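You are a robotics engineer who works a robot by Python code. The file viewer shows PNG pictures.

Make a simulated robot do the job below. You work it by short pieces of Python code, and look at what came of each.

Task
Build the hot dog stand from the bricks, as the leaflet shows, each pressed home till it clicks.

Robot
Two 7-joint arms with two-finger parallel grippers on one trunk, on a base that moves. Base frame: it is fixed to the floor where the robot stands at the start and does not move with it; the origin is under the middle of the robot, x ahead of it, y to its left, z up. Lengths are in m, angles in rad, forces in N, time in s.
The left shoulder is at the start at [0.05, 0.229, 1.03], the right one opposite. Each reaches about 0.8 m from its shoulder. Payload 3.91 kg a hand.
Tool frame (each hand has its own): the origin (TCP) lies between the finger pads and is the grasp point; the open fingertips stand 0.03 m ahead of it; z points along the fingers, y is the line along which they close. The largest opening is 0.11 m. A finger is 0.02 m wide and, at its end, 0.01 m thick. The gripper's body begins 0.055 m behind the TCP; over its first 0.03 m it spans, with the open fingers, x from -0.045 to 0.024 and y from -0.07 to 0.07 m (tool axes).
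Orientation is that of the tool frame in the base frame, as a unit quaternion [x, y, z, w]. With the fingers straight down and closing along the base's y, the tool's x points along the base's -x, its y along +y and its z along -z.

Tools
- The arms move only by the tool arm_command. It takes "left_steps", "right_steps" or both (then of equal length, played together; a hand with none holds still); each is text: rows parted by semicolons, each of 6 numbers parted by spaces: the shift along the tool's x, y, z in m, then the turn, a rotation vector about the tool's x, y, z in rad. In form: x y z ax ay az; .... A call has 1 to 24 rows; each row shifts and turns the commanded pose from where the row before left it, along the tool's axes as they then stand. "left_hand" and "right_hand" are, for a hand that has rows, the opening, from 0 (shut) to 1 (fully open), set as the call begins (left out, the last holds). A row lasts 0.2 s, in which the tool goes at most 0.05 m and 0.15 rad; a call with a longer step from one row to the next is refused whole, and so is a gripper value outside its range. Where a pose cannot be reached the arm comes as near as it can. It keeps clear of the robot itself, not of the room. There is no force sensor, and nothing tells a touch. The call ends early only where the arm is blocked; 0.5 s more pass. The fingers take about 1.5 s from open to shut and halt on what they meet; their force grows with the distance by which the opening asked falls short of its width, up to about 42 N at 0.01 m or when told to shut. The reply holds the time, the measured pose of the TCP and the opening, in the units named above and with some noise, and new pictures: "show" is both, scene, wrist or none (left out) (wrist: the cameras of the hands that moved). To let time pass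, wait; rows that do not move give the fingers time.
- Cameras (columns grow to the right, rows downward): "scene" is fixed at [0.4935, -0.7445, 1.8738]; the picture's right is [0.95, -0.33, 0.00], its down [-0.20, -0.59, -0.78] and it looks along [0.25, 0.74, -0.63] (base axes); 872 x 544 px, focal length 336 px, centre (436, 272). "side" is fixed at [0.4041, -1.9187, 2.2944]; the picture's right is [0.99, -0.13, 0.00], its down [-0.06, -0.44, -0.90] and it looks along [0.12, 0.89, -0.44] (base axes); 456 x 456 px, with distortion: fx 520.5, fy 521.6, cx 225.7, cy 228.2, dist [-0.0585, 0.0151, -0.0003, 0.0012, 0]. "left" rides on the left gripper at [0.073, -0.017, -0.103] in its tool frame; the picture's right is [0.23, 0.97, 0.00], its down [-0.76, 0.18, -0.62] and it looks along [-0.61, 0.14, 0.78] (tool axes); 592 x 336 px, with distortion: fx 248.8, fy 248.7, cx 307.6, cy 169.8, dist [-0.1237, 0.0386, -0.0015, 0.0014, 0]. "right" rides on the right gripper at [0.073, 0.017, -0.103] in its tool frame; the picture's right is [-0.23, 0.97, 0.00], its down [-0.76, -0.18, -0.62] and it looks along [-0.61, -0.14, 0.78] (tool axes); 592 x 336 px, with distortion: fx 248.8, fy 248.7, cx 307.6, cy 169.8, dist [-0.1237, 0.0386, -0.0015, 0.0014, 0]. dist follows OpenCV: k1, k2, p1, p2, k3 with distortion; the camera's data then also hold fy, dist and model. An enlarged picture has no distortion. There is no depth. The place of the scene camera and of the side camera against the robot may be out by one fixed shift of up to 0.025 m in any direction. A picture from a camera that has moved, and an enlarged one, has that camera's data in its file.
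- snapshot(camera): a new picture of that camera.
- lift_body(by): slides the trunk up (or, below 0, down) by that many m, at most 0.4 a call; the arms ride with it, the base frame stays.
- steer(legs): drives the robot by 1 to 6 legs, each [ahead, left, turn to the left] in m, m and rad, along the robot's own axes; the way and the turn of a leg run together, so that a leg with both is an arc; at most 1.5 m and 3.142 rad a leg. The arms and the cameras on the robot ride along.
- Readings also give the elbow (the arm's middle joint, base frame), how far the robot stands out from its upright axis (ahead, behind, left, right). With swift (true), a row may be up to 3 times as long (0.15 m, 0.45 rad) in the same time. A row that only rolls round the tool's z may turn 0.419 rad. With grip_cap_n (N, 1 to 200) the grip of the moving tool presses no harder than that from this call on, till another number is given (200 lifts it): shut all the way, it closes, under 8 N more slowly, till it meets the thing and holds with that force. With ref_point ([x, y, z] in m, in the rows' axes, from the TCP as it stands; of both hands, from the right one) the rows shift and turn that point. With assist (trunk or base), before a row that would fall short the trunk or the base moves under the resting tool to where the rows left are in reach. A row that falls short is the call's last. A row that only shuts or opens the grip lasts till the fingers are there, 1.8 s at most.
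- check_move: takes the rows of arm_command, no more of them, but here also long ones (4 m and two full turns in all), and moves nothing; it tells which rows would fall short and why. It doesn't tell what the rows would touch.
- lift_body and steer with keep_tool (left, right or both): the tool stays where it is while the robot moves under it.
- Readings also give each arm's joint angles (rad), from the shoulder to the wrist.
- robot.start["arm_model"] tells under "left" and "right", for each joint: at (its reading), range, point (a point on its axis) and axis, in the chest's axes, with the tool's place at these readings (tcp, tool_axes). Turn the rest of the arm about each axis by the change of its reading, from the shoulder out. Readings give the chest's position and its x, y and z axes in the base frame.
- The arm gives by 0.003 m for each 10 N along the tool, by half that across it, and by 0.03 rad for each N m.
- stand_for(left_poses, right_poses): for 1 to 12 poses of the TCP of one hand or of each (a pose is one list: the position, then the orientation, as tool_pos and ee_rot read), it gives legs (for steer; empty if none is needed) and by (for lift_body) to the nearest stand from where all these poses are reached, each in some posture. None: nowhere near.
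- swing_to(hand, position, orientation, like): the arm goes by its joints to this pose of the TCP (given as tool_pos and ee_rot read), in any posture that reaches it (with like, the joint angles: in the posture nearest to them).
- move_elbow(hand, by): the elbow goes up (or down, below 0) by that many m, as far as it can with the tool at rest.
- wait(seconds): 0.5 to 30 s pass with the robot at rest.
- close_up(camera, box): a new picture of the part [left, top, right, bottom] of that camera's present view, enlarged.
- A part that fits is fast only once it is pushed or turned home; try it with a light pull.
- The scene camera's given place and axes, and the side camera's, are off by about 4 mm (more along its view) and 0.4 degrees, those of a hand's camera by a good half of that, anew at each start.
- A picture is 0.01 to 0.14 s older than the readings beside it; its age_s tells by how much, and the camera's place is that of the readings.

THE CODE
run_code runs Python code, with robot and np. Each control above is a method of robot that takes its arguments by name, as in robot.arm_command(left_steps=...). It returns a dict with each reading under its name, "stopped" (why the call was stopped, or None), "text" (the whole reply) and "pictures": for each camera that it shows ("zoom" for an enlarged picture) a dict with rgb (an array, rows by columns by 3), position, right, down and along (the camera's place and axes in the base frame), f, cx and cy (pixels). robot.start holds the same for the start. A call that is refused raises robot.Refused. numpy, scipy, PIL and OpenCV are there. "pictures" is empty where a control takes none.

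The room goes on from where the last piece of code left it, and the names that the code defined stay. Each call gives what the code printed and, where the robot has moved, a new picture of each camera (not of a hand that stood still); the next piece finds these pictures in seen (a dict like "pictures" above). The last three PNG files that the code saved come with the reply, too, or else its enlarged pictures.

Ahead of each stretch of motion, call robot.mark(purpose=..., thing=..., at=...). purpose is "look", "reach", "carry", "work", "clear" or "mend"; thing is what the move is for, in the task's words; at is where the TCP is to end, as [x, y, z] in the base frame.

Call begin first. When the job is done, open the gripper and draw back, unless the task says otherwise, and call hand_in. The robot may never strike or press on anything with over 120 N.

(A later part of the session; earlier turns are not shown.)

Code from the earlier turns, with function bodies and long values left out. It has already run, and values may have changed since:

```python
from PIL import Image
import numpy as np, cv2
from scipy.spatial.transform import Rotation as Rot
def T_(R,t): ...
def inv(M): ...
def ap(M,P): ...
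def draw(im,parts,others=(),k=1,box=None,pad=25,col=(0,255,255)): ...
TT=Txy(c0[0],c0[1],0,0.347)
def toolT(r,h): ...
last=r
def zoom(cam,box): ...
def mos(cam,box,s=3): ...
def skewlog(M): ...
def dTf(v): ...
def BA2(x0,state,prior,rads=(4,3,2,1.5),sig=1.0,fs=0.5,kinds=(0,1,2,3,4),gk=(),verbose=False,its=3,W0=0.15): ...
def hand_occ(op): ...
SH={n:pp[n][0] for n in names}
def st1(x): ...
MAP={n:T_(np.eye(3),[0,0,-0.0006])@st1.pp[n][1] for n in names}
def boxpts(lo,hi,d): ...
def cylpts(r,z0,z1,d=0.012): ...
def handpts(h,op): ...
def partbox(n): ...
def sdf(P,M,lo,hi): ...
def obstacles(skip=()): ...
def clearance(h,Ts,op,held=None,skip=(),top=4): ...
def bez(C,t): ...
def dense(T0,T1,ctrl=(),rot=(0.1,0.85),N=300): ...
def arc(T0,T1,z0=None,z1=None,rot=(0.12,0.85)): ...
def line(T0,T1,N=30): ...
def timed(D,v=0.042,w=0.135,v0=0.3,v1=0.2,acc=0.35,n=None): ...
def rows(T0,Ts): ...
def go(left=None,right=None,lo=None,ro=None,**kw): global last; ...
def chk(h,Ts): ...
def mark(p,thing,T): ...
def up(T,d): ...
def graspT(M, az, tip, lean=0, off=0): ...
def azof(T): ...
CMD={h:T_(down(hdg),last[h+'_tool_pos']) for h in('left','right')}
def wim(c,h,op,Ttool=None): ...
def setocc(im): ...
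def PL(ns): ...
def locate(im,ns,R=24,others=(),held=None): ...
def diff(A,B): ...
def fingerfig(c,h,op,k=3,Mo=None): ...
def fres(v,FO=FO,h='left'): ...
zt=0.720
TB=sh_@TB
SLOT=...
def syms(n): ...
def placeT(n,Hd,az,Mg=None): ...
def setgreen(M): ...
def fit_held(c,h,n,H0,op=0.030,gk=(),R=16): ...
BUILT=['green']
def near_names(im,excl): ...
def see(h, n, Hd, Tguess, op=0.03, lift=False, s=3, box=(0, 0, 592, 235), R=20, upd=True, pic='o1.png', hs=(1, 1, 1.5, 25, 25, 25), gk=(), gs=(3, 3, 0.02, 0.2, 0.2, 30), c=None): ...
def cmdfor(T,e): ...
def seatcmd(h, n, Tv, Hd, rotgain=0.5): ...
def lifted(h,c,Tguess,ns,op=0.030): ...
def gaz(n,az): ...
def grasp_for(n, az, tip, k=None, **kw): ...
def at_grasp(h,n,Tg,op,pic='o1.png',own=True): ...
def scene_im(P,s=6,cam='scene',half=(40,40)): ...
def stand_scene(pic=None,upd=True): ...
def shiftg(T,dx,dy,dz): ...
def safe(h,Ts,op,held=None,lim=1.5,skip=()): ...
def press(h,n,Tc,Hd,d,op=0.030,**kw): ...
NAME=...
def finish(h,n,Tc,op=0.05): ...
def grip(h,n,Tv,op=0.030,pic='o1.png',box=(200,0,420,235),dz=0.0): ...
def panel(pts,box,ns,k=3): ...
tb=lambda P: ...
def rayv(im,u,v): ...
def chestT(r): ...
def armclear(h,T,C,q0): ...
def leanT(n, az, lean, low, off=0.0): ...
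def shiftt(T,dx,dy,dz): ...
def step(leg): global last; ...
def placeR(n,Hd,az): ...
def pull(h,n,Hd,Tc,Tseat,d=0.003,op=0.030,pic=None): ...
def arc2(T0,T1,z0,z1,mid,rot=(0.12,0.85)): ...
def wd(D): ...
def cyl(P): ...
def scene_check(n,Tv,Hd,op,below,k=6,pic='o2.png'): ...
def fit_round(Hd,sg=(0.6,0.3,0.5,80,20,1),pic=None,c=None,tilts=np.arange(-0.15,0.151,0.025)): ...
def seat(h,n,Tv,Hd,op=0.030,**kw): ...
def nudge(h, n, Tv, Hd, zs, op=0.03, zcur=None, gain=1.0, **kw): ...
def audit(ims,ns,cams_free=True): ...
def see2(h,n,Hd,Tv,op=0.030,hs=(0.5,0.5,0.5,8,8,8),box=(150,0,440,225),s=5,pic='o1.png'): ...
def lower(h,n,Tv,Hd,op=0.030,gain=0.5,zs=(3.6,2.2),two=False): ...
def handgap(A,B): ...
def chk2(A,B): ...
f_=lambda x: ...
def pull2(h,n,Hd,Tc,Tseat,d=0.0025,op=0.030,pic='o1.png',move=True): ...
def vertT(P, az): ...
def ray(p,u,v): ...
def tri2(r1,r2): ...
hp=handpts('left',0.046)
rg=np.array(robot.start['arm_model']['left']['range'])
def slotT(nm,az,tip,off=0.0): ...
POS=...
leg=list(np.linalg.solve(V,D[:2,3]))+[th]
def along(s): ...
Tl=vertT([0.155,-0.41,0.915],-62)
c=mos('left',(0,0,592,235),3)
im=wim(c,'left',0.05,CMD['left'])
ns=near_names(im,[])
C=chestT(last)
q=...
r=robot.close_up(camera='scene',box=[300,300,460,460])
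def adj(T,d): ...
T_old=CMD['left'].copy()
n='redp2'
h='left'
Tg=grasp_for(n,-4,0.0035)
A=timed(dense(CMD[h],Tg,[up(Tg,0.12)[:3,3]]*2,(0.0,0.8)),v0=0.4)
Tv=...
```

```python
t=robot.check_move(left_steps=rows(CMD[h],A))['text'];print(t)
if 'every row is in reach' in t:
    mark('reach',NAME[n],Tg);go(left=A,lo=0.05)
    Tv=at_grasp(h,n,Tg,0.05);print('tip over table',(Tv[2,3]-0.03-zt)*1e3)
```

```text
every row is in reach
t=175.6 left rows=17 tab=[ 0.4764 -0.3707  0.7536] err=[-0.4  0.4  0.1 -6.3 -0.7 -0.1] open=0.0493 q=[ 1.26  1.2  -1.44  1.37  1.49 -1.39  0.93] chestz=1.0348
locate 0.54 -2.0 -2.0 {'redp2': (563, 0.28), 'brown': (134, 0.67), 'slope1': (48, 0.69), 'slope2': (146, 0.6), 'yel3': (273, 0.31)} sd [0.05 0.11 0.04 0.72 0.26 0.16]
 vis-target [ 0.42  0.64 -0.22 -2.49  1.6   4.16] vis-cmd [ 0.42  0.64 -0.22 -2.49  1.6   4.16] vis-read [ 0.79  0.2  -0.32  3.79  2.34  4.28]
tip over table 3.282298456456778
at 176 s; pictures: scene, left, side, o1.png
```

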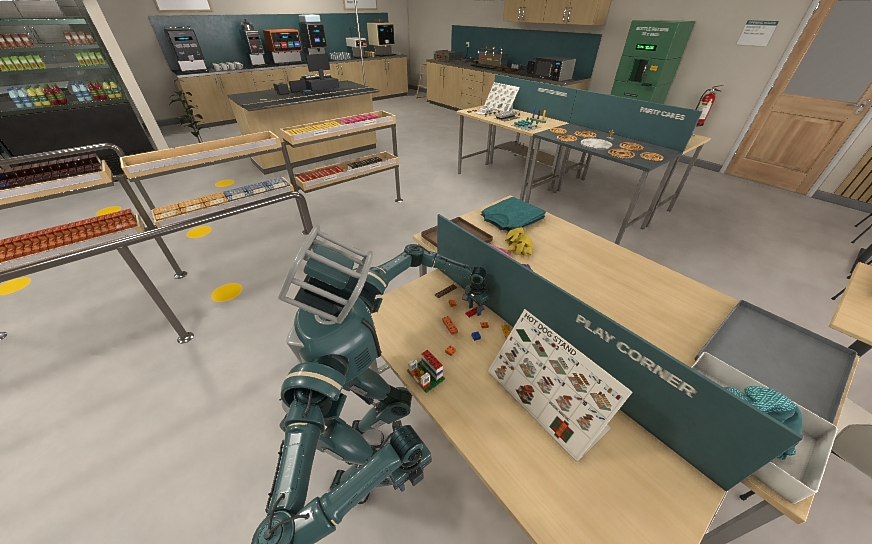

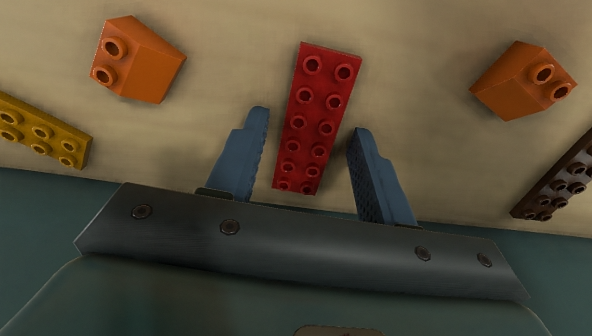

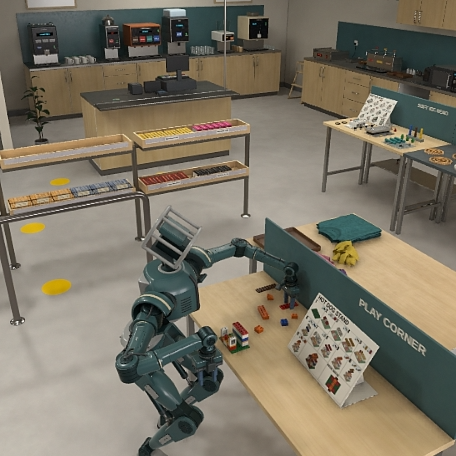

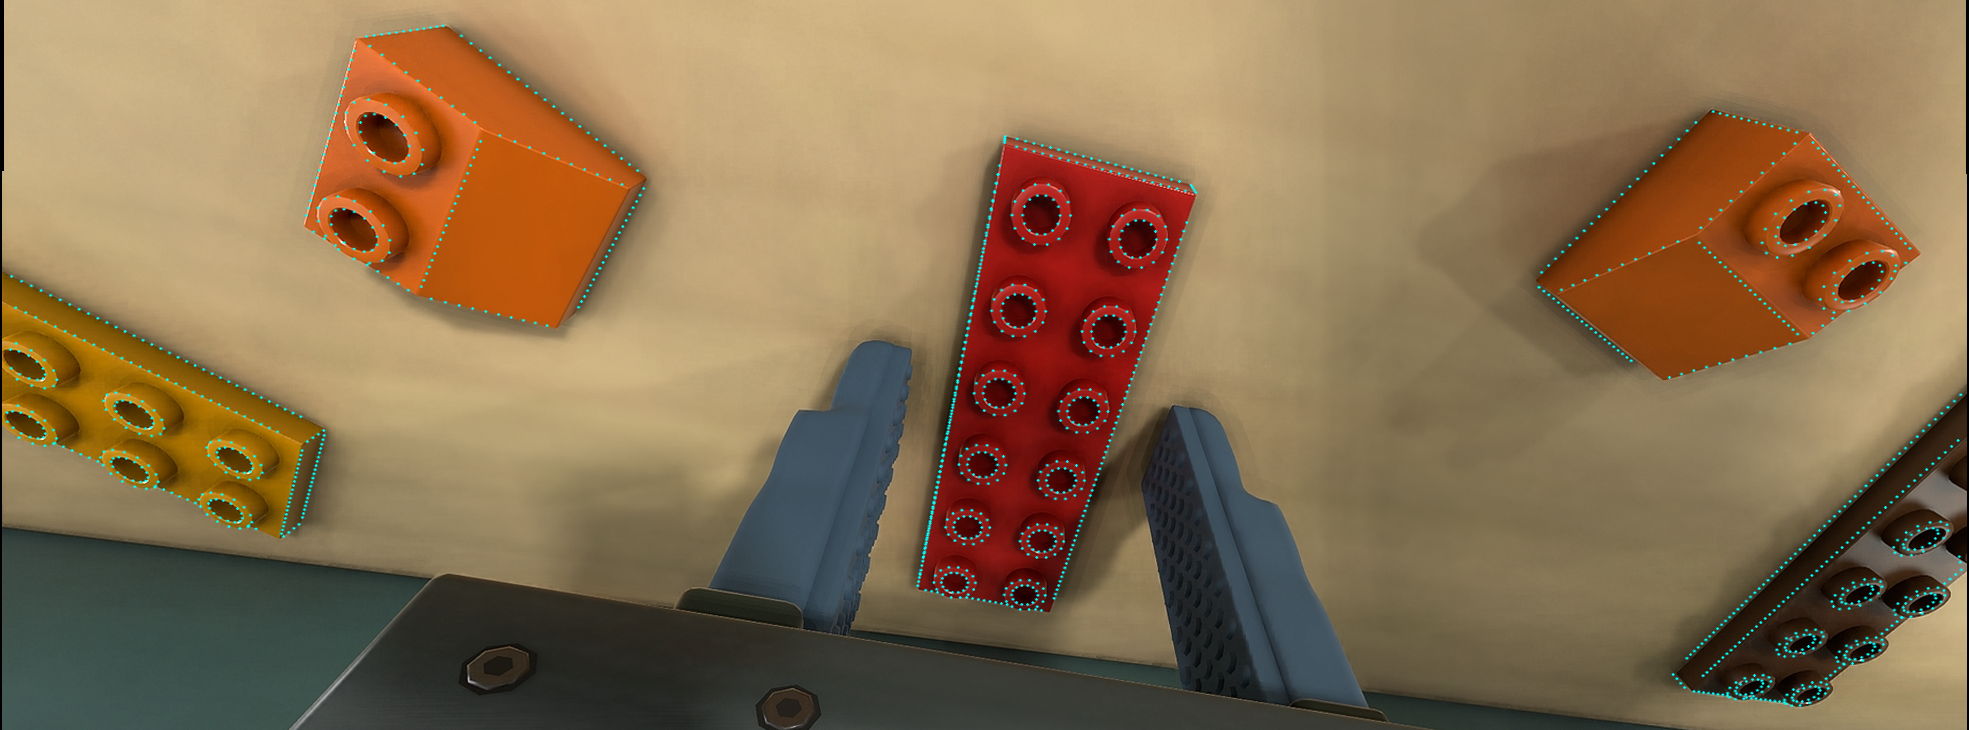

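```python
go(left=[shiftt(CMD[h],-0.0004,-0.0005,-0.0024)])
Hd=grip(h,n,shiftt(Tv,-0.0004,-0.0005,-0.0024),pic='o2.png')
Tp=placeT(n,Hd,-90)
A=timed(arc(CMD[h],up(Tp,0.008),0.87,0.925,(0.15,0.85)));print(len(A),np.round(wd(A),3),tb(Tp[:3,3]))
print(clearance(h,A,0.031,held=(n,Hd),top=6))
t=robot.check_move(left_steps=rows(CMD[h],A))['text'];print(t)
```

```text
t=176.0 left rows=1 tab=[ 0.4758 -0.3717  0.7513] err=[-0.6  0.   0.2 -6.3 -0.7 -0.1] open=0.0493 q=[ 1.26  1.19 -1.44  1.37  1.49 -1.39  0.93] chestz=1.0348
t=177.2 left rows=1 tab=[ 0.4756 -0.3718  0.7512] err=[-0.8 -0.1  0.1 -3.9  0.8  1.9] open=0.0308 q=[ 1.26  1.19 -1.44  1.37  1.49 -1.39  0.93] chestz=1.0348
held redp2 0.65 -2.0 0.0 {(0, 0): (476, 0.22)} pos [-0.31 -0.2  31.05] zaxis [    2.5    -1.9 -1000. ] xaxis [-1000.     -2.3    -2.5] sd [0.07 0.04 0.12 4.17 2.14 0.89]
 vs before grip [ 0.27 -0.13 -0.16 -0.73 -1.09  1.9 ]
17 [0.495 0.488 0.468 0.442 0.415 0.388 0.362 0.338 0.318 0.301 0.289 0.281 0.278 0.278 0.277 0.277 0.277] [ 0.0484 -0.5042  0.8214]
[(('held', 'win1'), (3.7, 16)), (('held', 'win2'), (3.7, 16)), (('wrist', 'divider'), (15.5, 0)), (('held', 'table'), (18.8, 0)), (('finger', 'table'), (20.0, 0)), (('held', 'divider'), (21.2, 0))]
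every row is in reach
at 177 s; pictures: scene, left, side, o2.png
```

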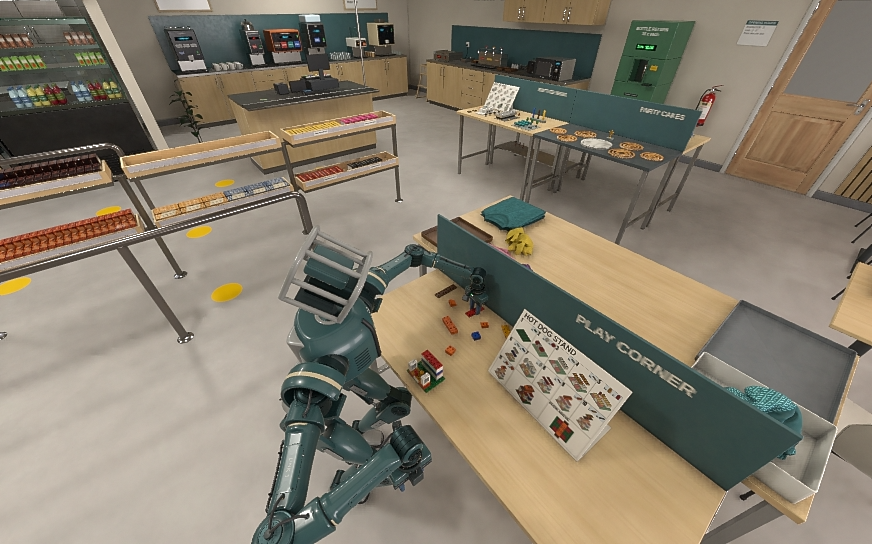

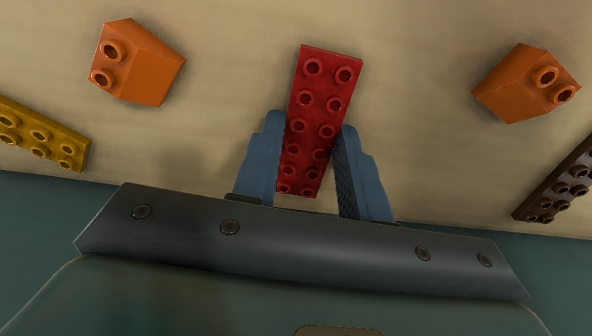

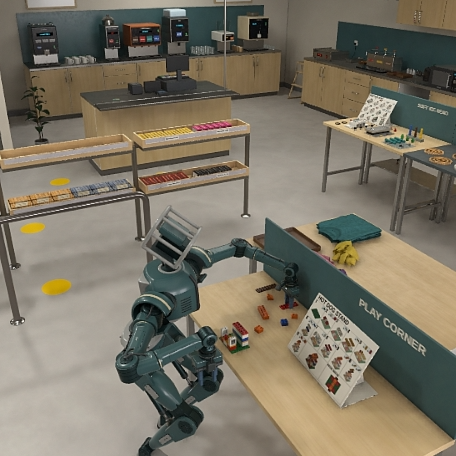

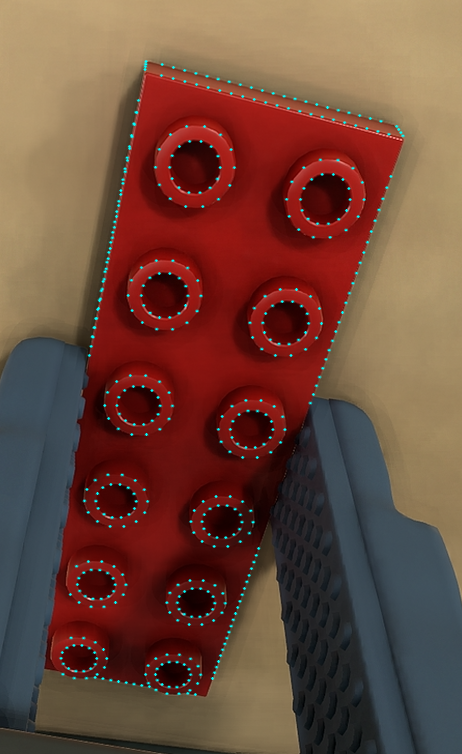

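```python
mark('carry',NAME[n],A[-1]);go(left=A)
Tv,Hd=see(h,n,Hd,up(Tp,0.008),pic=None)
Tv,Hd=see2(h,n,Hd,Tv,hs=(0.3,0.3,0.3,5,5,5),pic='o1.png')
```

```text
t=181.0 left rows=17 tab=[ 0.048  -0.5024  0.8281] err=[-0.3  1.9 -1.3 -2.   0.9 -2. ] open=0.0308 q=[ 1.42  0.54 -1.5   2.34  1.48 -1.65  1.05] chestz=1.0346
see 0.65 -4.0 2.0 0.67 0.0 1.0 {'green': (443, 0.42), 'white22': (48, 0.32), 'redB': (10, 0.23), 'redA': (107, 0.42), 'white1': (157, 0.25), 'yel1': (139, 0.3), 'yel2': (105, 0.23), 'redR': (25, 0.51), 'blue': (153, 0.15), 'white2': (147, 0.27), 'win2': (98, 0.55), 'redp1': (419, 0.39), 'redp2': (456, 0.27), 'orange22': (246, 0.29), 'blue22': (42, 0.14)}
 stand moved [ 0.23 -0.08  0.    0.03  0.    1.22] sd [0.16 0.13 0.02 0.2  0.2  1.01] | vis-cmd [ 0.65  0.32 -0.21 -0.54  2.34  0.55] vis-read [ 1.   -1.55  1.13  1.5   1.43  2.54]
 slip in hand [ 0.1   0.09  0.07  3.69 -1.   -0.28] | PIECE-SEAT (table axes) [ 0.76  0.47  7.86 -1.51 -1.33 -0.94]
 both cameras: slip [-0.   -0.01 -0.13  0.04  0.35 -0.11] fit (472, 0.32) (192, 0.42) | PIECE-SEAT [ 0.94  0.4   7.6  -1.    0.64 -1.15]
at 181 s; pictures: scene, left, side, o1.png
```

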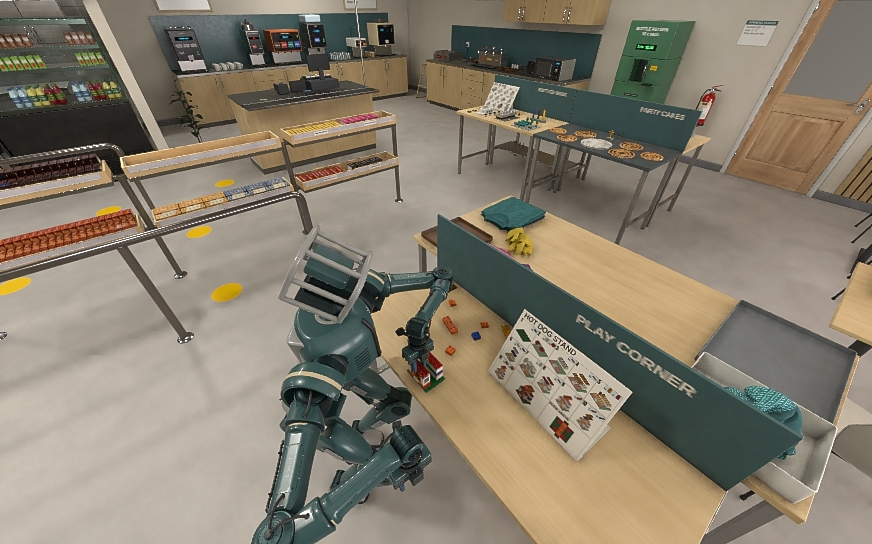

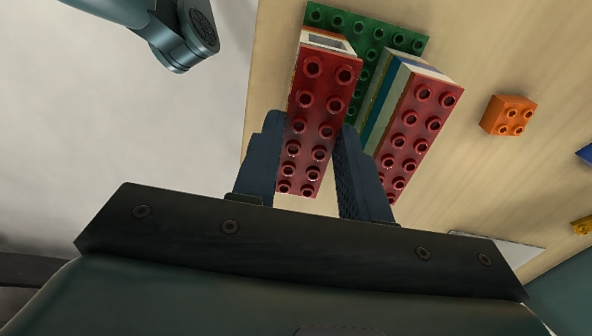

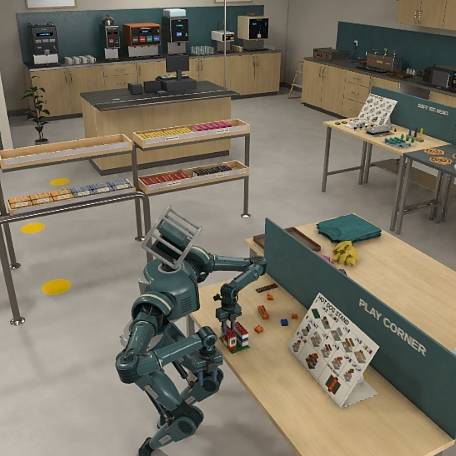

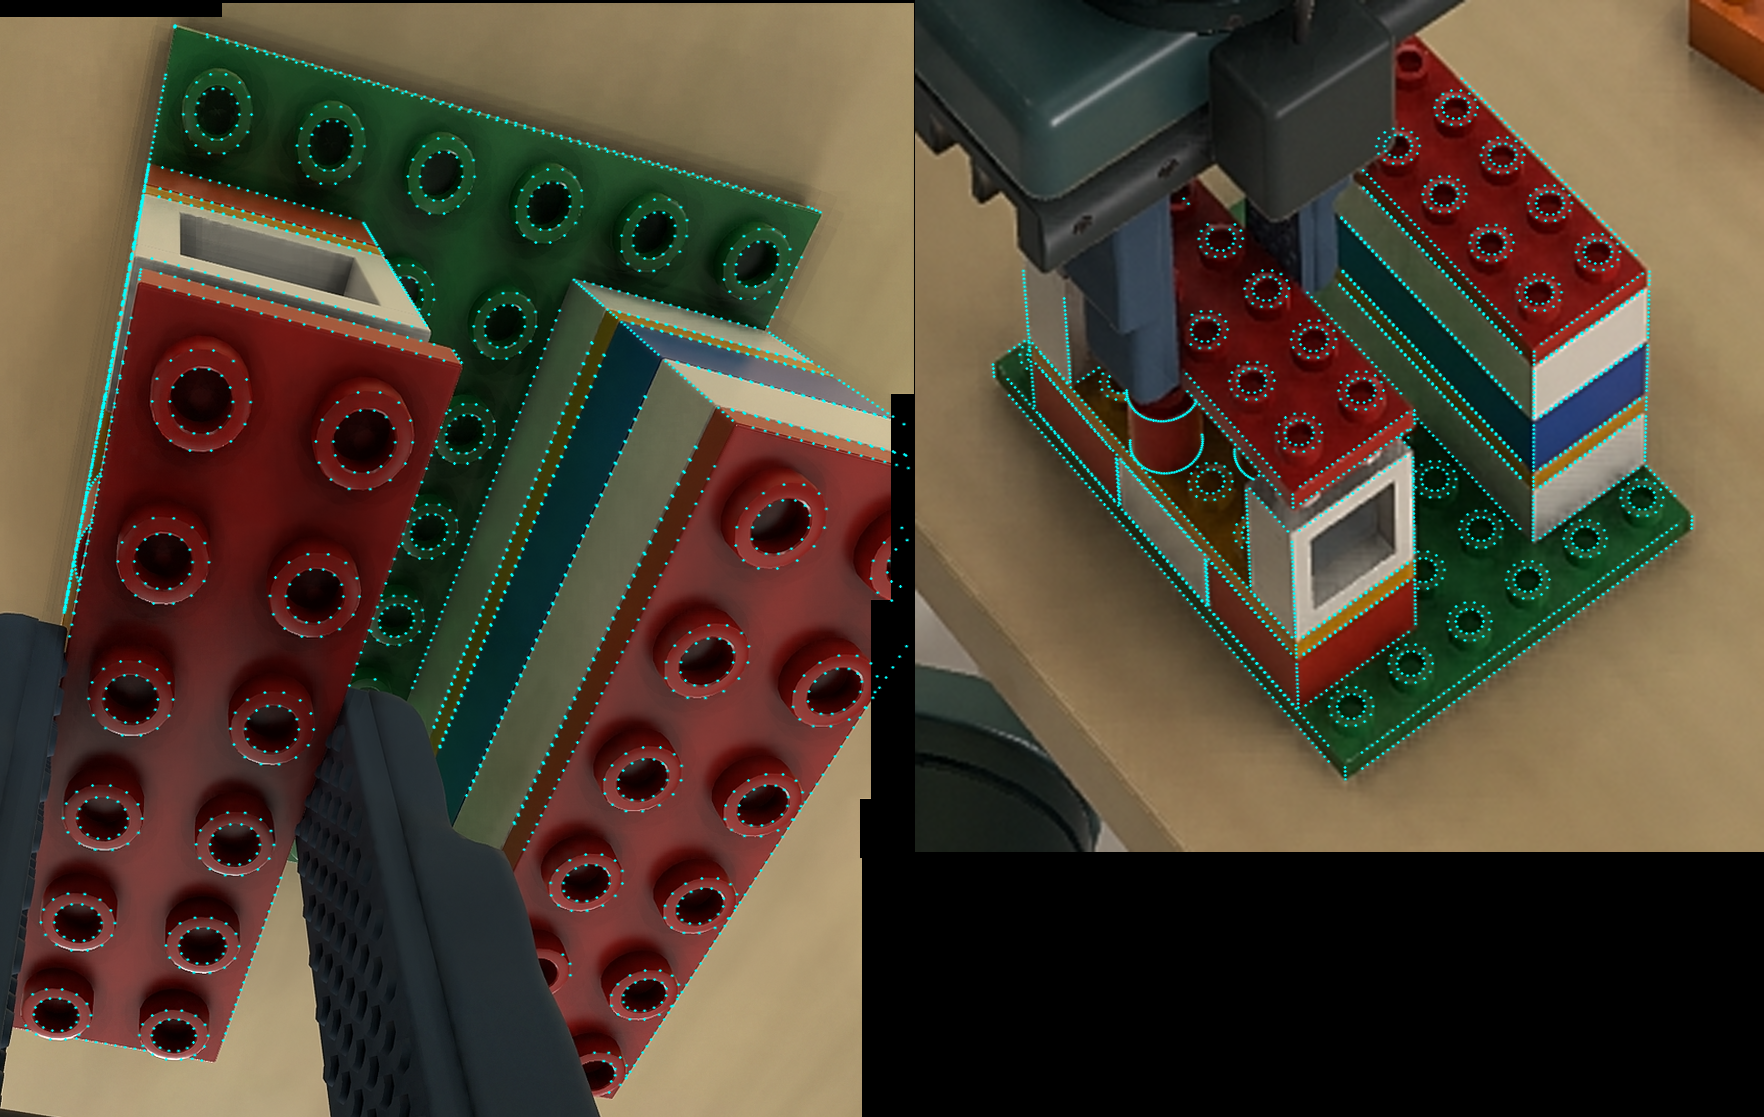

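```python
mark('work',NAME[n],Tp)
Tc,Tv,Hd=nudge(h,n,Tv,Hd,[6.5,5.3],gain=0.9,pic=None)
Tv,Hd=see2(h,n,Hd,Tv,hs=(0.3,0.3,0.3,5,5,5),pic=None)
if np.hypot(*see.e[:2])<0.75:
    Tc,Tv,Hd=lower(h,n,Tv,Hd,gain=0.7,zs=(4.9,3.6,2.3) if np.hypot(*see.e[:2])>0.4 else (3.6,2.3),two=True)
Image.fromarray(robot.close_up(camera='scene',box=[400,345,460,395])['pictures']['zoom']['rgb']).save('o2.png')
```

```text
t=181.8 left rows=2 tab=[ 0.0472 -0.5045  0.8274] err=[-0.3  0.1  0.3  0.8  0.4 -2.7] open=0.0308 q=[ 1.42  0.53 -1.51  2.33  1.47 -1.65  1.06] chestz=1.0346
see 0.66 0.0 -4.0 0.69 0.0 1.0 {'green': (431, 0.37), 'white22': (24, 1.0), 'redA': (107, 0.34), 'white1': (160, 0.23), 'yel1': (143, 0.26), 'yel2': (75, 0.24), 'redR': (10, 0.29), 'blue': (156, 0.11), 'white2': (148, 0.3), 'win2': (94, 0.35), 'redp1': (413, 0.38), 'redp2': (464, 0.25), 'orange22': (244, 0.26), 'blue22': (36, 0.1)}
 stand moved [ 0.03 -0.04  0.    0.02  0.    0.24] sd [0.17 0.13 0.02 0.2  0.2  1.04] | vis-cmd [ 0.52 -0.33  0.84  0.02  2.14 -0.24] vis-read [ 0.81 -0.4   0.58 -0.74  1.71  2.44]
 slip in hand [ 0.    0.01  0.13  0.26 -0.39  0.19] | PIECE-SEAT (table axes) [-0.17 -0.48  6.61 -0.99 -1.84 -1.2 ]
 both cameras: slip [-0.01  0.   -0.12  0.97  0.57  0.11] fit (475, 0.31) (201, 0.38) | PIECE-SEAT [ 0.01 -0.56  6.35 -0.3  -1.21 -0.82]
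t=182.6 left rows=3 tab=[ 0.0467 -0.5046  0.8242] err=[-0.8 -0.3  1.1 -2.   0.9 -2.7] open=0.0308 q=[ 1.41  0.53 -1.51  2.33  1.46 -1.65  1.06] chestz=1.0347
see 0.68 0.0 0.0 0.69 0.0 1.0 {'green': (414, 0.38), 'redA': (91, 0.36), 'white1': (158, 0.23), 'yel1': (141, 0.29), 'yel2': (63, 0.14), 'redR': (13, 0.25), 'blue': (153, 0.15), 'white2': (147, 0.3), 'win2': (98, 0.38), 'redp1': (412, 0.37), 'redp2': (459, 0.24), 'orange22': (244, 0.28), 'blue22': (31, 0.15)}
 stand moved [ 0.03 -0.26  0.    0.03  0.    0.48] sd [0.18 0.14 0.02 0.2  0.2  1.1 ] | vis-cmd [ 0.18 -0.21  1.94 -0.65  1.74 -0.93] vis-read [1.   0.13 0.84 1.39 0.84 1.75]
 slip in hand [-0.   -0.    0.14 -0.16 -0.1   0.13] | PIECE-SEAT (table axes) [-0.24  0.07  3.68 -1.17 -3.03 -2.12]
 both cameras: slip [ 0.01 -0.   -0.02 -0.16 -0.1   0.03] fit (475, 0.31) (185, 0.31) | PIECE-SEAT [-0.1   0.02  3.47 -1.49 -1.3  -2.34]
at 183 s; pictures: scene, left, side, o2.png
```

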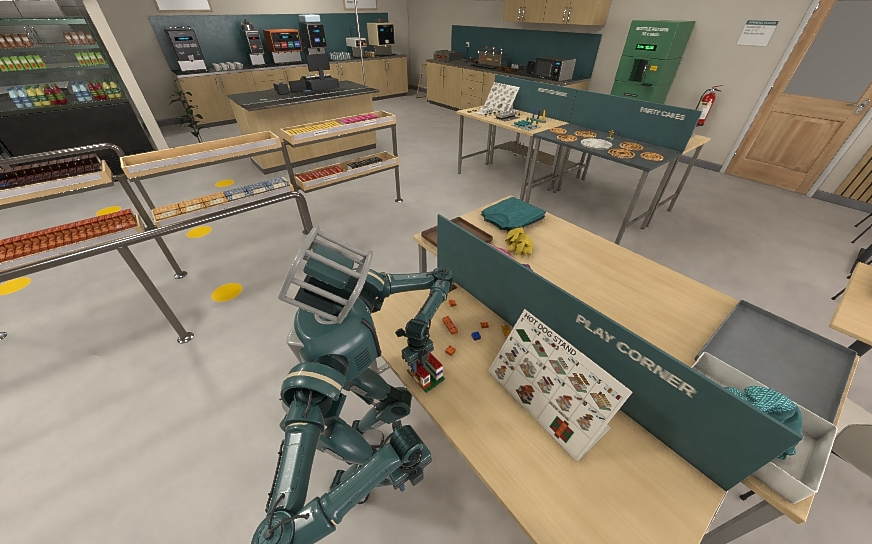

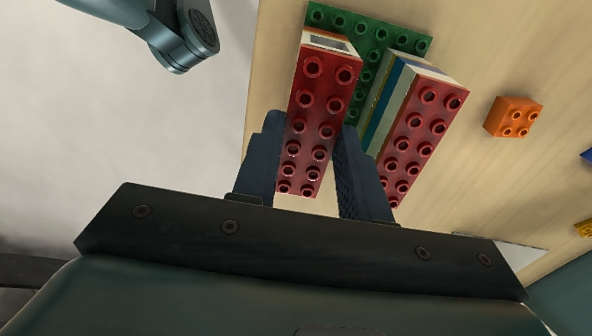

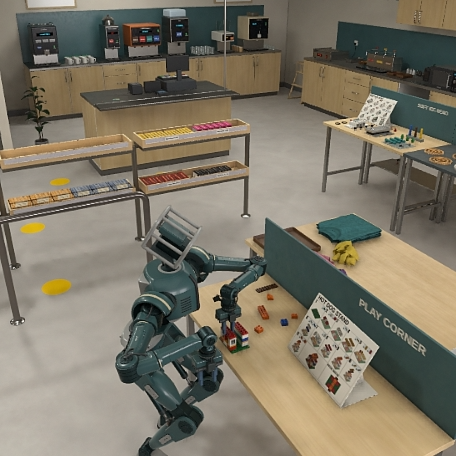

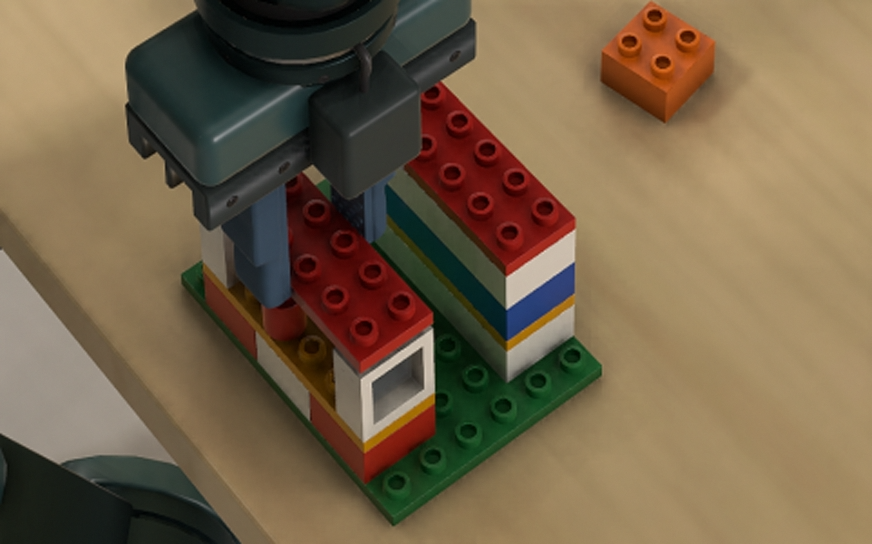

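```python
Tv,Hd=press(h,n,Tc,Hd,0.0078,pic=None)
Tv,Hd=see2(h,n,Hd,Tv,hs=(0.4,0.4,0.4,8,8,8),pic='o2.png')
if see.e[2]<0.3 and max(abs(see.e[3]),abs(see.e[4]))<9:
    Tseat=Tv.copy();e=pull2(h,n,Hd,Tc,Tseat,d=0.003);print(pull2.ok,pull2.rise)
```

```text
t=183.4 left rows=3 tab=[ 0.0459 -0.5043  0.8204] err=[-1.6 -0.1  7.4 -2.5 -1.9 -2.7] open=0.0308 q=[ 1.4   0.53 -1.52  2.33  1.45 -1.64  1.05] chestz=1.0358
see 0.68 0.0 0.0 0.69 0.0 1.0 {'green': (417, 0.37), 'white22': (16, 1.49), 'redA': (101, 0.32), 'white1': (159, 0.27), 'yel1': (143, 0.29), 'yel2': (76, 0.18), 'redR': (10, 0.34), 'blue': (153, 0.15), 'white2': (146, 0.34), 'win2': (96, 0.38), 'redp1': (420, 0.41), 'redp2': (461, 0.24), 'orange22': (250, 0.34)}
 stand moved [0.16 0.18 0.   0.02 0.01 1.05] sd [0.48 0.17 0.02 0.2  0.2  3.26] | vis-cmd [ 0.45 -0.35  8.84 -2.54  1.76  0.5 ] vis-read [ 2.02 -0.28  1.44 -0.03  3.65  3.18]
 slip in hand [-0.02 -0.    0.17 -0.54 -0.21  0.1 ] | PIECE-SEAT (table axes) [-0.16  0.07  0.5  -3.29 -2.48 -1.75]
 both cameras: slip [ 0.01  0.   -0.16  0.63  0.11 -0.01] fit (470, 0.32) (195, 0.29) | PIECE-SEAT [-0.03  0.01  0.25 -3.4  -1.96 -1.7 ]
t=184.3 left rows=3 tab=[ 0.0469 -0.5048  0.8215] err=[-0.6 -0.6 -2.3 -0.4  2.1 -2.7] open=0.0308 q=[ 1.41  0.53 -1.51  2.33  1.46 -1.65  1.05] chestz=1.0353
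PULL: stand shift in picture 0.69 0.0 0.0 [ 0.08  0.04 -0.12 -0.26 -0.47  0.07] piece-seat [-0.1   0.07  0.52 -3.06 -1.16 -1.78] slip [-0.01 -0.01  0.15 -1.05 -0.11 -0.  ] {(0, 0): (421, 0.38), (0, 1): (21, 1.16), (0, 3): (101, 0.32), (0, 4): (159, 0.32), (0, 5): (143, 0.25), (0, 6): (77, 0.18), (0, 8): (10, 0.32), (0, 9): (153, 0.17), (0, 10): (146, 0.32), (0, 12): (95, 0.36), (0, 13): (431, 0.39), (0, 14): (466, 0.24)}
lift [0.6357 0.0015] {(0, 0): (253, 0.21)} hand vs seated [-1.07  0.41  1.97  1.75  0.84  0.03] vis-cmd [-0.46  0.01 -0.07 -1.03  3.77  0.59]
True 1.9726769348129558
at 184 s; pictures: scene, side, o2.png, o1.png
```

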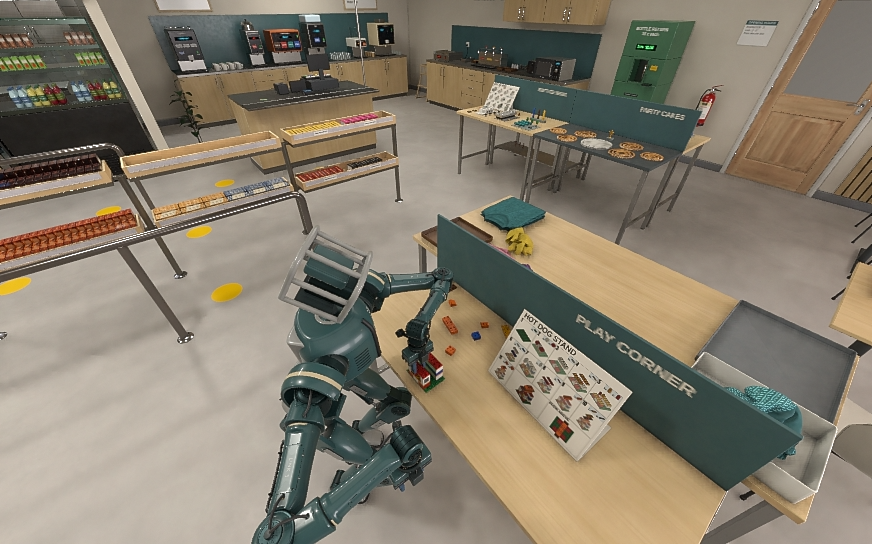

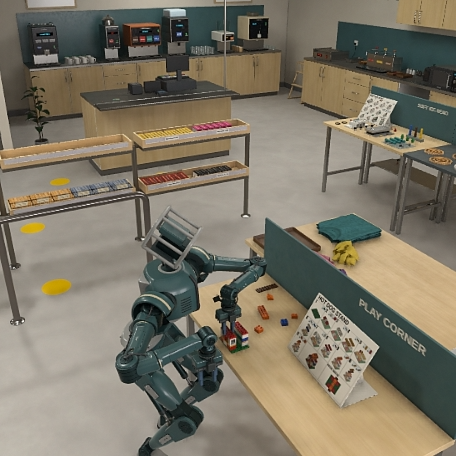

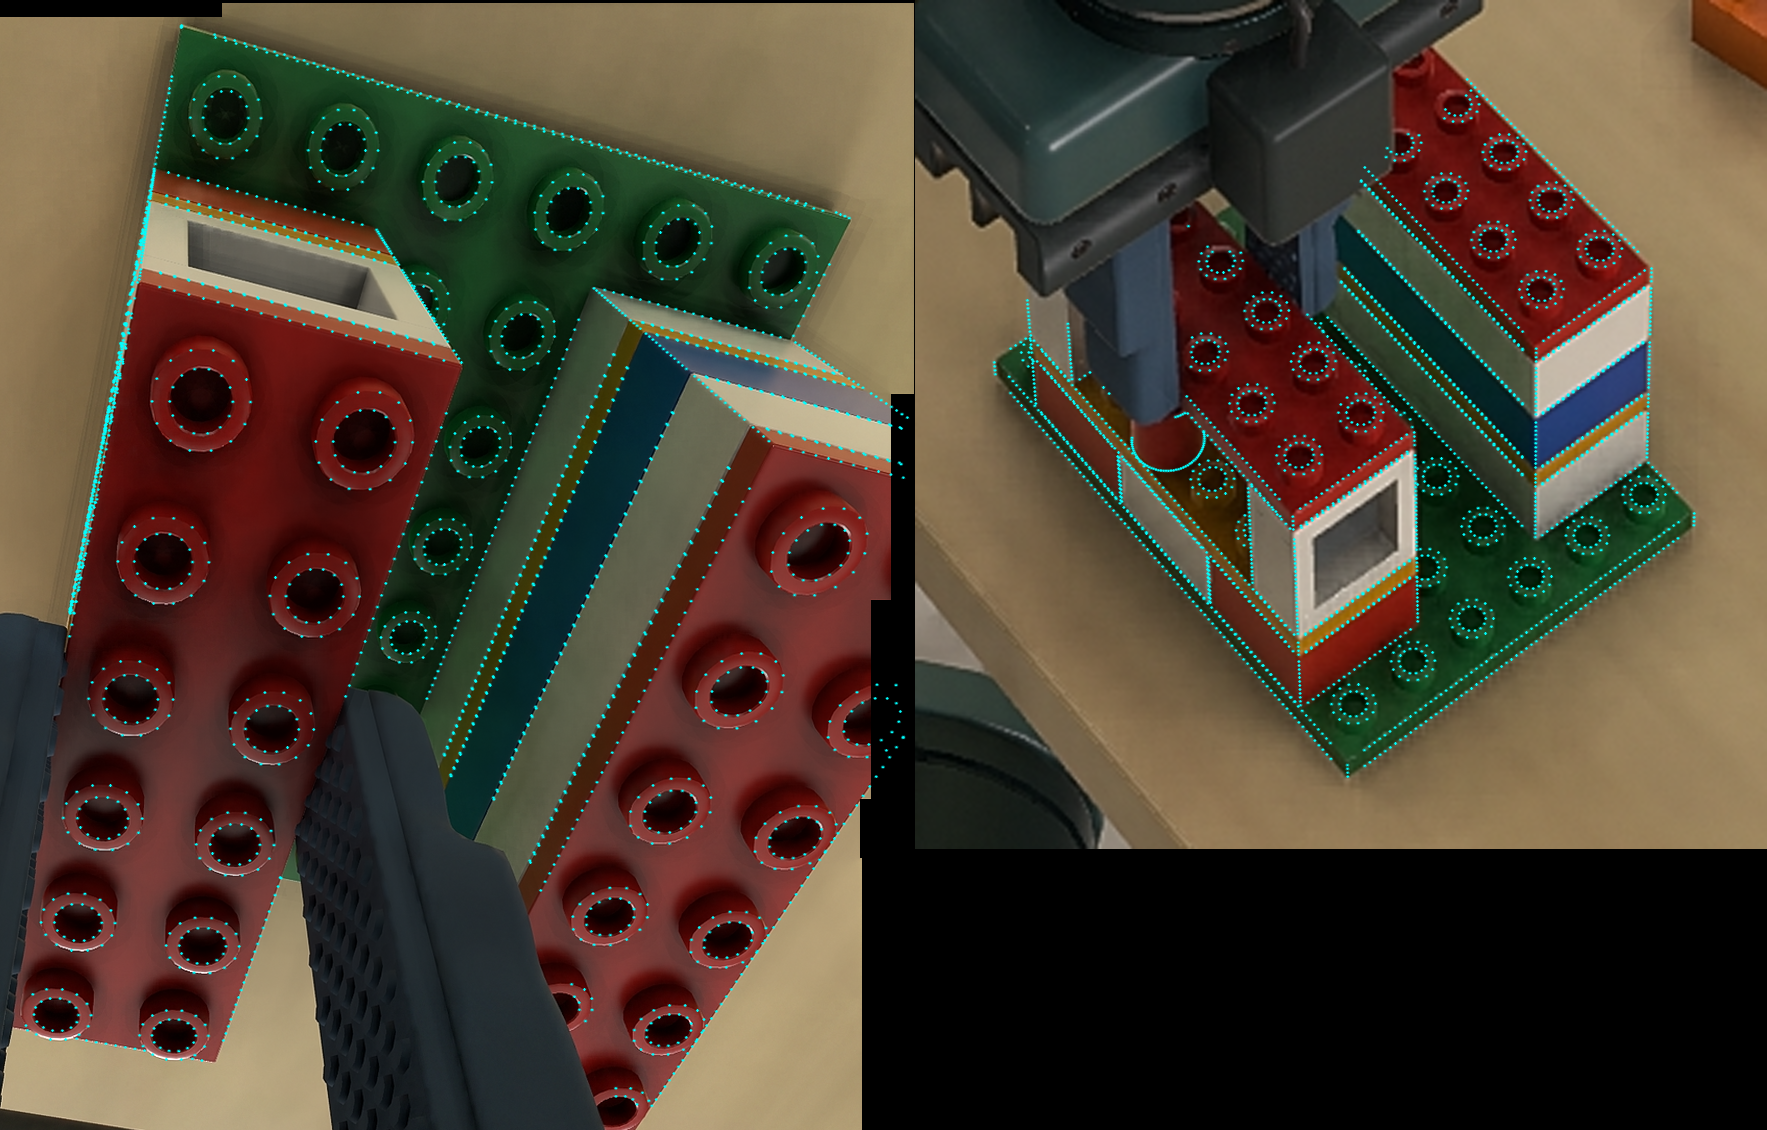

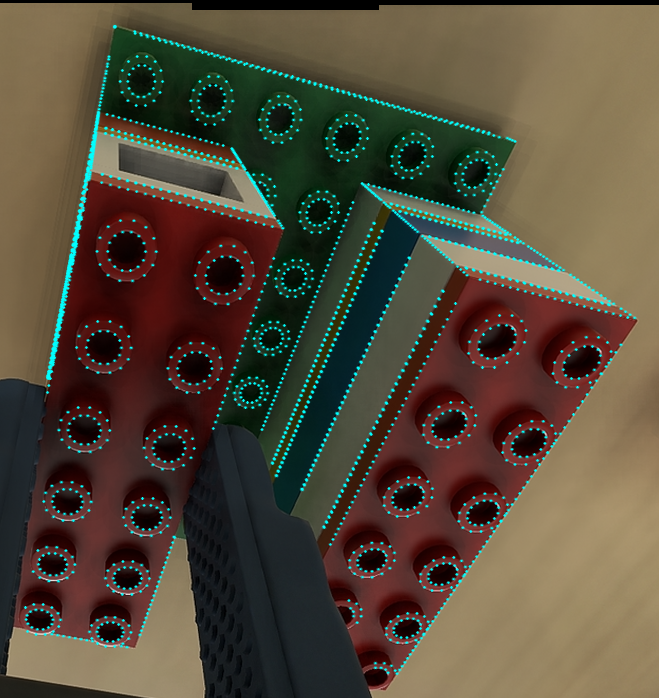

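```python
c=mos(h,(150,0,520,225),5);im=wim(c,h,0.030,Tseat);T0=im.T.copy()
ims=scene_im(MAP['green'][:3,3]+[0,0,0.05]);ims.occ=[(b,up(Tseat,0.002)) for b in hand_occ(0.030)]
free=['redp1','redp2','win1','win2'];AL=BUILT+[n]
def pl_(g,x): return [(SH[b],g@SLOT[b]@(dTf(x[6*free.index(b):6*free.index(b)+6]*1e-3) if b in free else np.eye(4))) for b in AL]
f_=lambda x:[(im,T0,pl_(MAP['green']@dTf(x[:6]*1e-3),x[12:]),[]),(ims,TB,pl_(up(MAP['green'],0.002)@dTf(x[6:12]*1e-3),x[12:]),[])]
x,cov=BA2(np.zeros(36),f_,lambda x:x/np.array([2,2,2,20,20,20]*2+[.15,.15,1,8,8,3]*4),rads=(6,4,3,2,1.5))
print(np.round(x[:12],2));sd=np.sqrt(np.diag(cov))
for i,b in enumerate(free): print(b,np.round(x[12+6*i:18+6*i],2),np.round(sd[12+6*i:18+6*i],2))
r=robot.close_up(camera='side',box=[205,315,265,375]);Image.fromarray(r['pictures']['zoom']['rgb']).resize((900,900),Image.LANCZOS).save('o1.png')
r=robot.close_up(camera='left',box=[285,15,375,66]);Image.fromarray(r['pictures']['zoom']['rgb']).resize((1184,672),Image.LANCZOS).save('o2.png')
r=robot.close_up(camera='scene',box=[405,360,453,390]);Image.fromarray(r['pictures']['zoom']['rgb']).save('o3.png')
```

```text
[-0.   -0.04  0.07 -0.45 -0.57 -0.49 -2.15  0.6  -3.39  0.1   2.76 -2.11]
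redp1 [-0.04 -0.18  0.1   2.89 -2.67 -2.09] [0.06 0.07 0.11 2.95 2.17 1.4 ]
redp2 [ 0.01 -0.02  0.24  2.29 -2.57 -0.65] [0.06 0.06 0.12 3.73 2.07 0.91]
win1 [-0.01  0.02 -0.04  5.9  -2.67 -0.22] [0.13 0.14 0.43 5.7  5.62 2.9 ]
win2 [-0.09 -0.01 -0.16  2.57  3.59  0.39] [0.07 0.07 0.4  2.06 2.62 2.36]
at 184 s; pictures: o1.png, o2.png, o3.png
```

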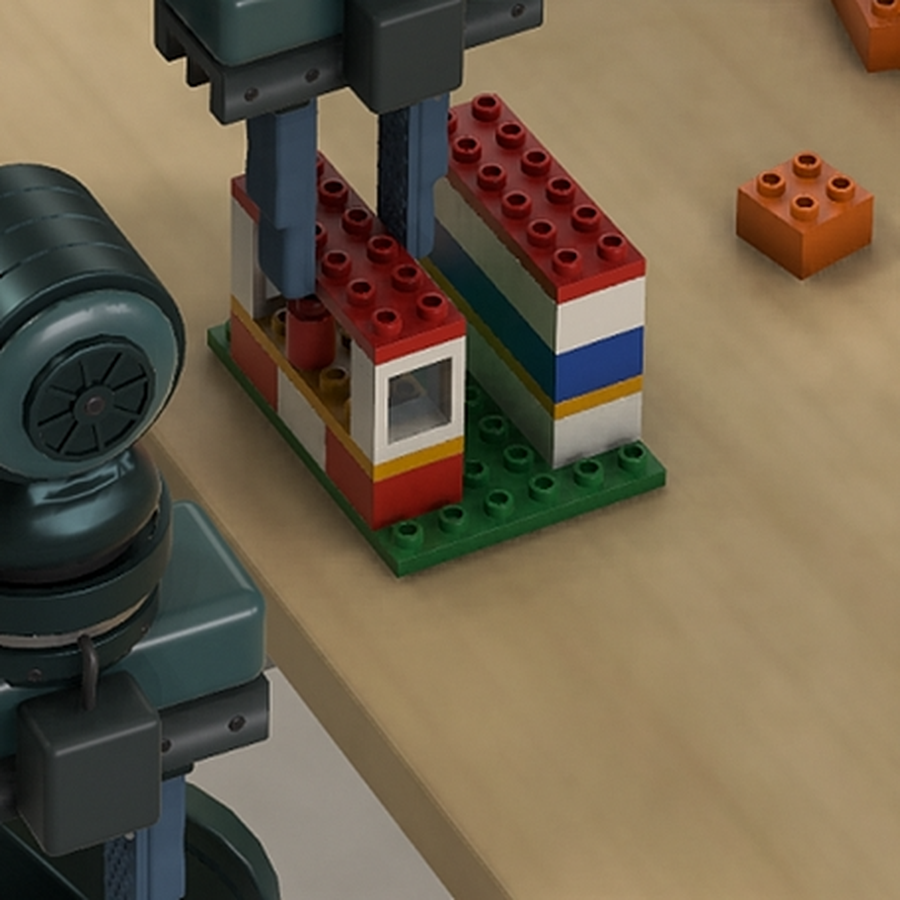

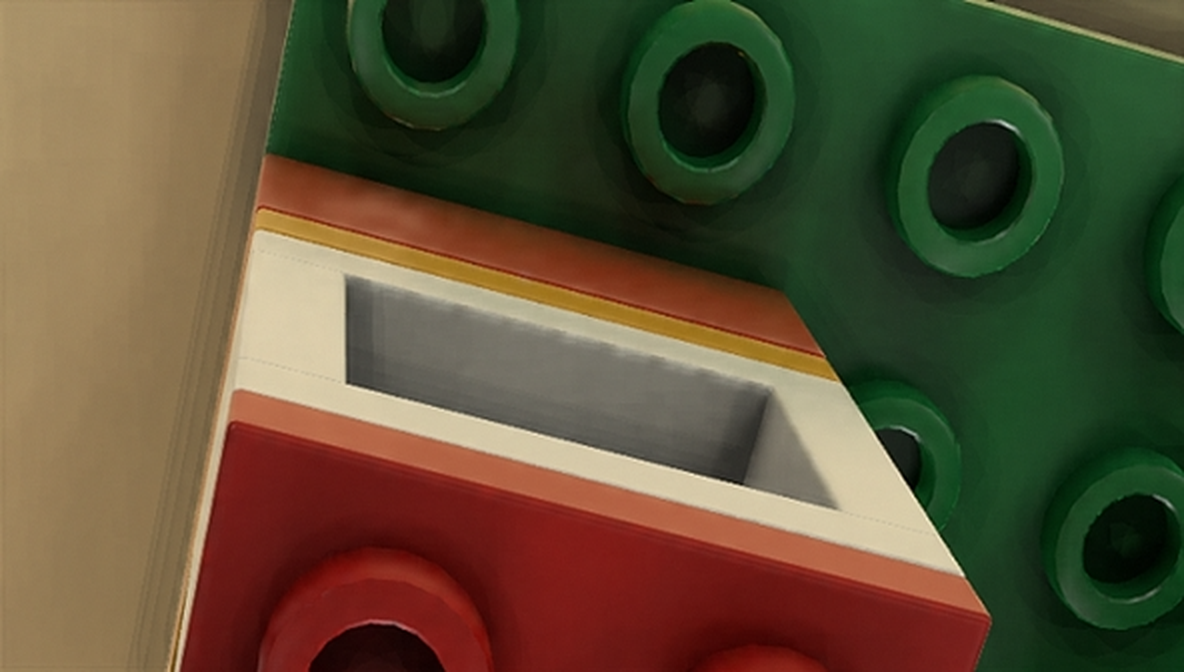

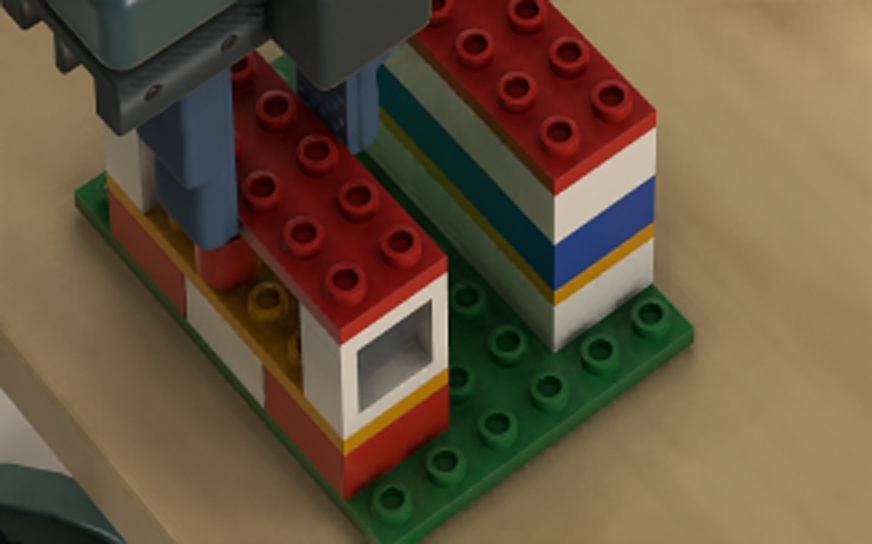

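```python
finish(h,n,Tc,op=0.048)
def run(h,A,op,purpose,thing,held=None,**kw):
    cl=clearance(h,A,op,held=held,top=5);print(len(A),cl)
    t=robot.check_move(**{h+'_steps':rows(CMD[h],A)})['text']
    assert 'every row is in reach' in t,t
    assert min(c[1][0] for c in cl)>run.lim,cl
    mark(purpose,thing,A[-1]);go(**{h:A},**kw)
run.lim=1.5
n='orange6';Tg=grasp_for(n,-104,0.0065)
A=timed(arc(CMD[h],Tg,0.90,0.87,(0.2,0.85)))
run(h,A,0.048,'reach',NAME[n],lo=0.048)
Tv=at_grasp(h,n,Tg,0.048);print('tip over table',(Tv[2,3]-0.03-zt)*1e3)
```

```text
t=184.8 left rows=1 tab=[ 0.0465 -0.504   0.8214] err=[-1.   0.3  0.6 -3.7 -0.3 -2.7] open=0.0308 q=[ 1.4   0.53 -1.52  2.33  1.45 -1.65  1.05] chestz=1.0356
t=185.3 left rows=1 tab=[ 0.0464 -0.5044  0.8202] err=[-1.1 -0.1 -0.6 -3.7 -0.3 -2.7] open=0.0478 q=[ 1.4   0.53 -1.52  2.33  1.44 -1.64  1.05] chestz=1.0355
13 [(('finger', 'table'), (6.5, 12)), (('finger', 'orange6'), (8.0, 11)), (('finger', 'redp2'), (11.3, 0)), (('finger', 'redp1'), (16.2, 0)), (('finger', 'white2'), (20.2, 0))]
t=188.5 left rows=13 tab=[ 0.32   -0.367   0.7549] err=[-1.8  2.3 -1.6  2.7 -0.8  2.5] open=0.0478 q=[ 1.23  1.39 -1.5   2.04  1.39 -1.36 -0.32] chestz=1.0355
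locate 0.56 0.0 6.0 {'green': (152, 0.31), 'orange6': (571, 0.2), 'redA': (11, 0.35), 'slope2': (53, 0.21)} sd [0.06 0.16 0.08 1.03 0.44 0.28]
 vis-target [-0.2   0.28 -1.64  4.98 -0.05  3.3 ] vis-cmd [-0.2   0.28 -1.64  4.98 -0.05  3.3 ] vis-read [ 1.55 -2.04 -0.04  2.27  0.77  0.85]
tip over table 4.861424783511148
at 189 s; pictures: scene, left, side, o1.png
```

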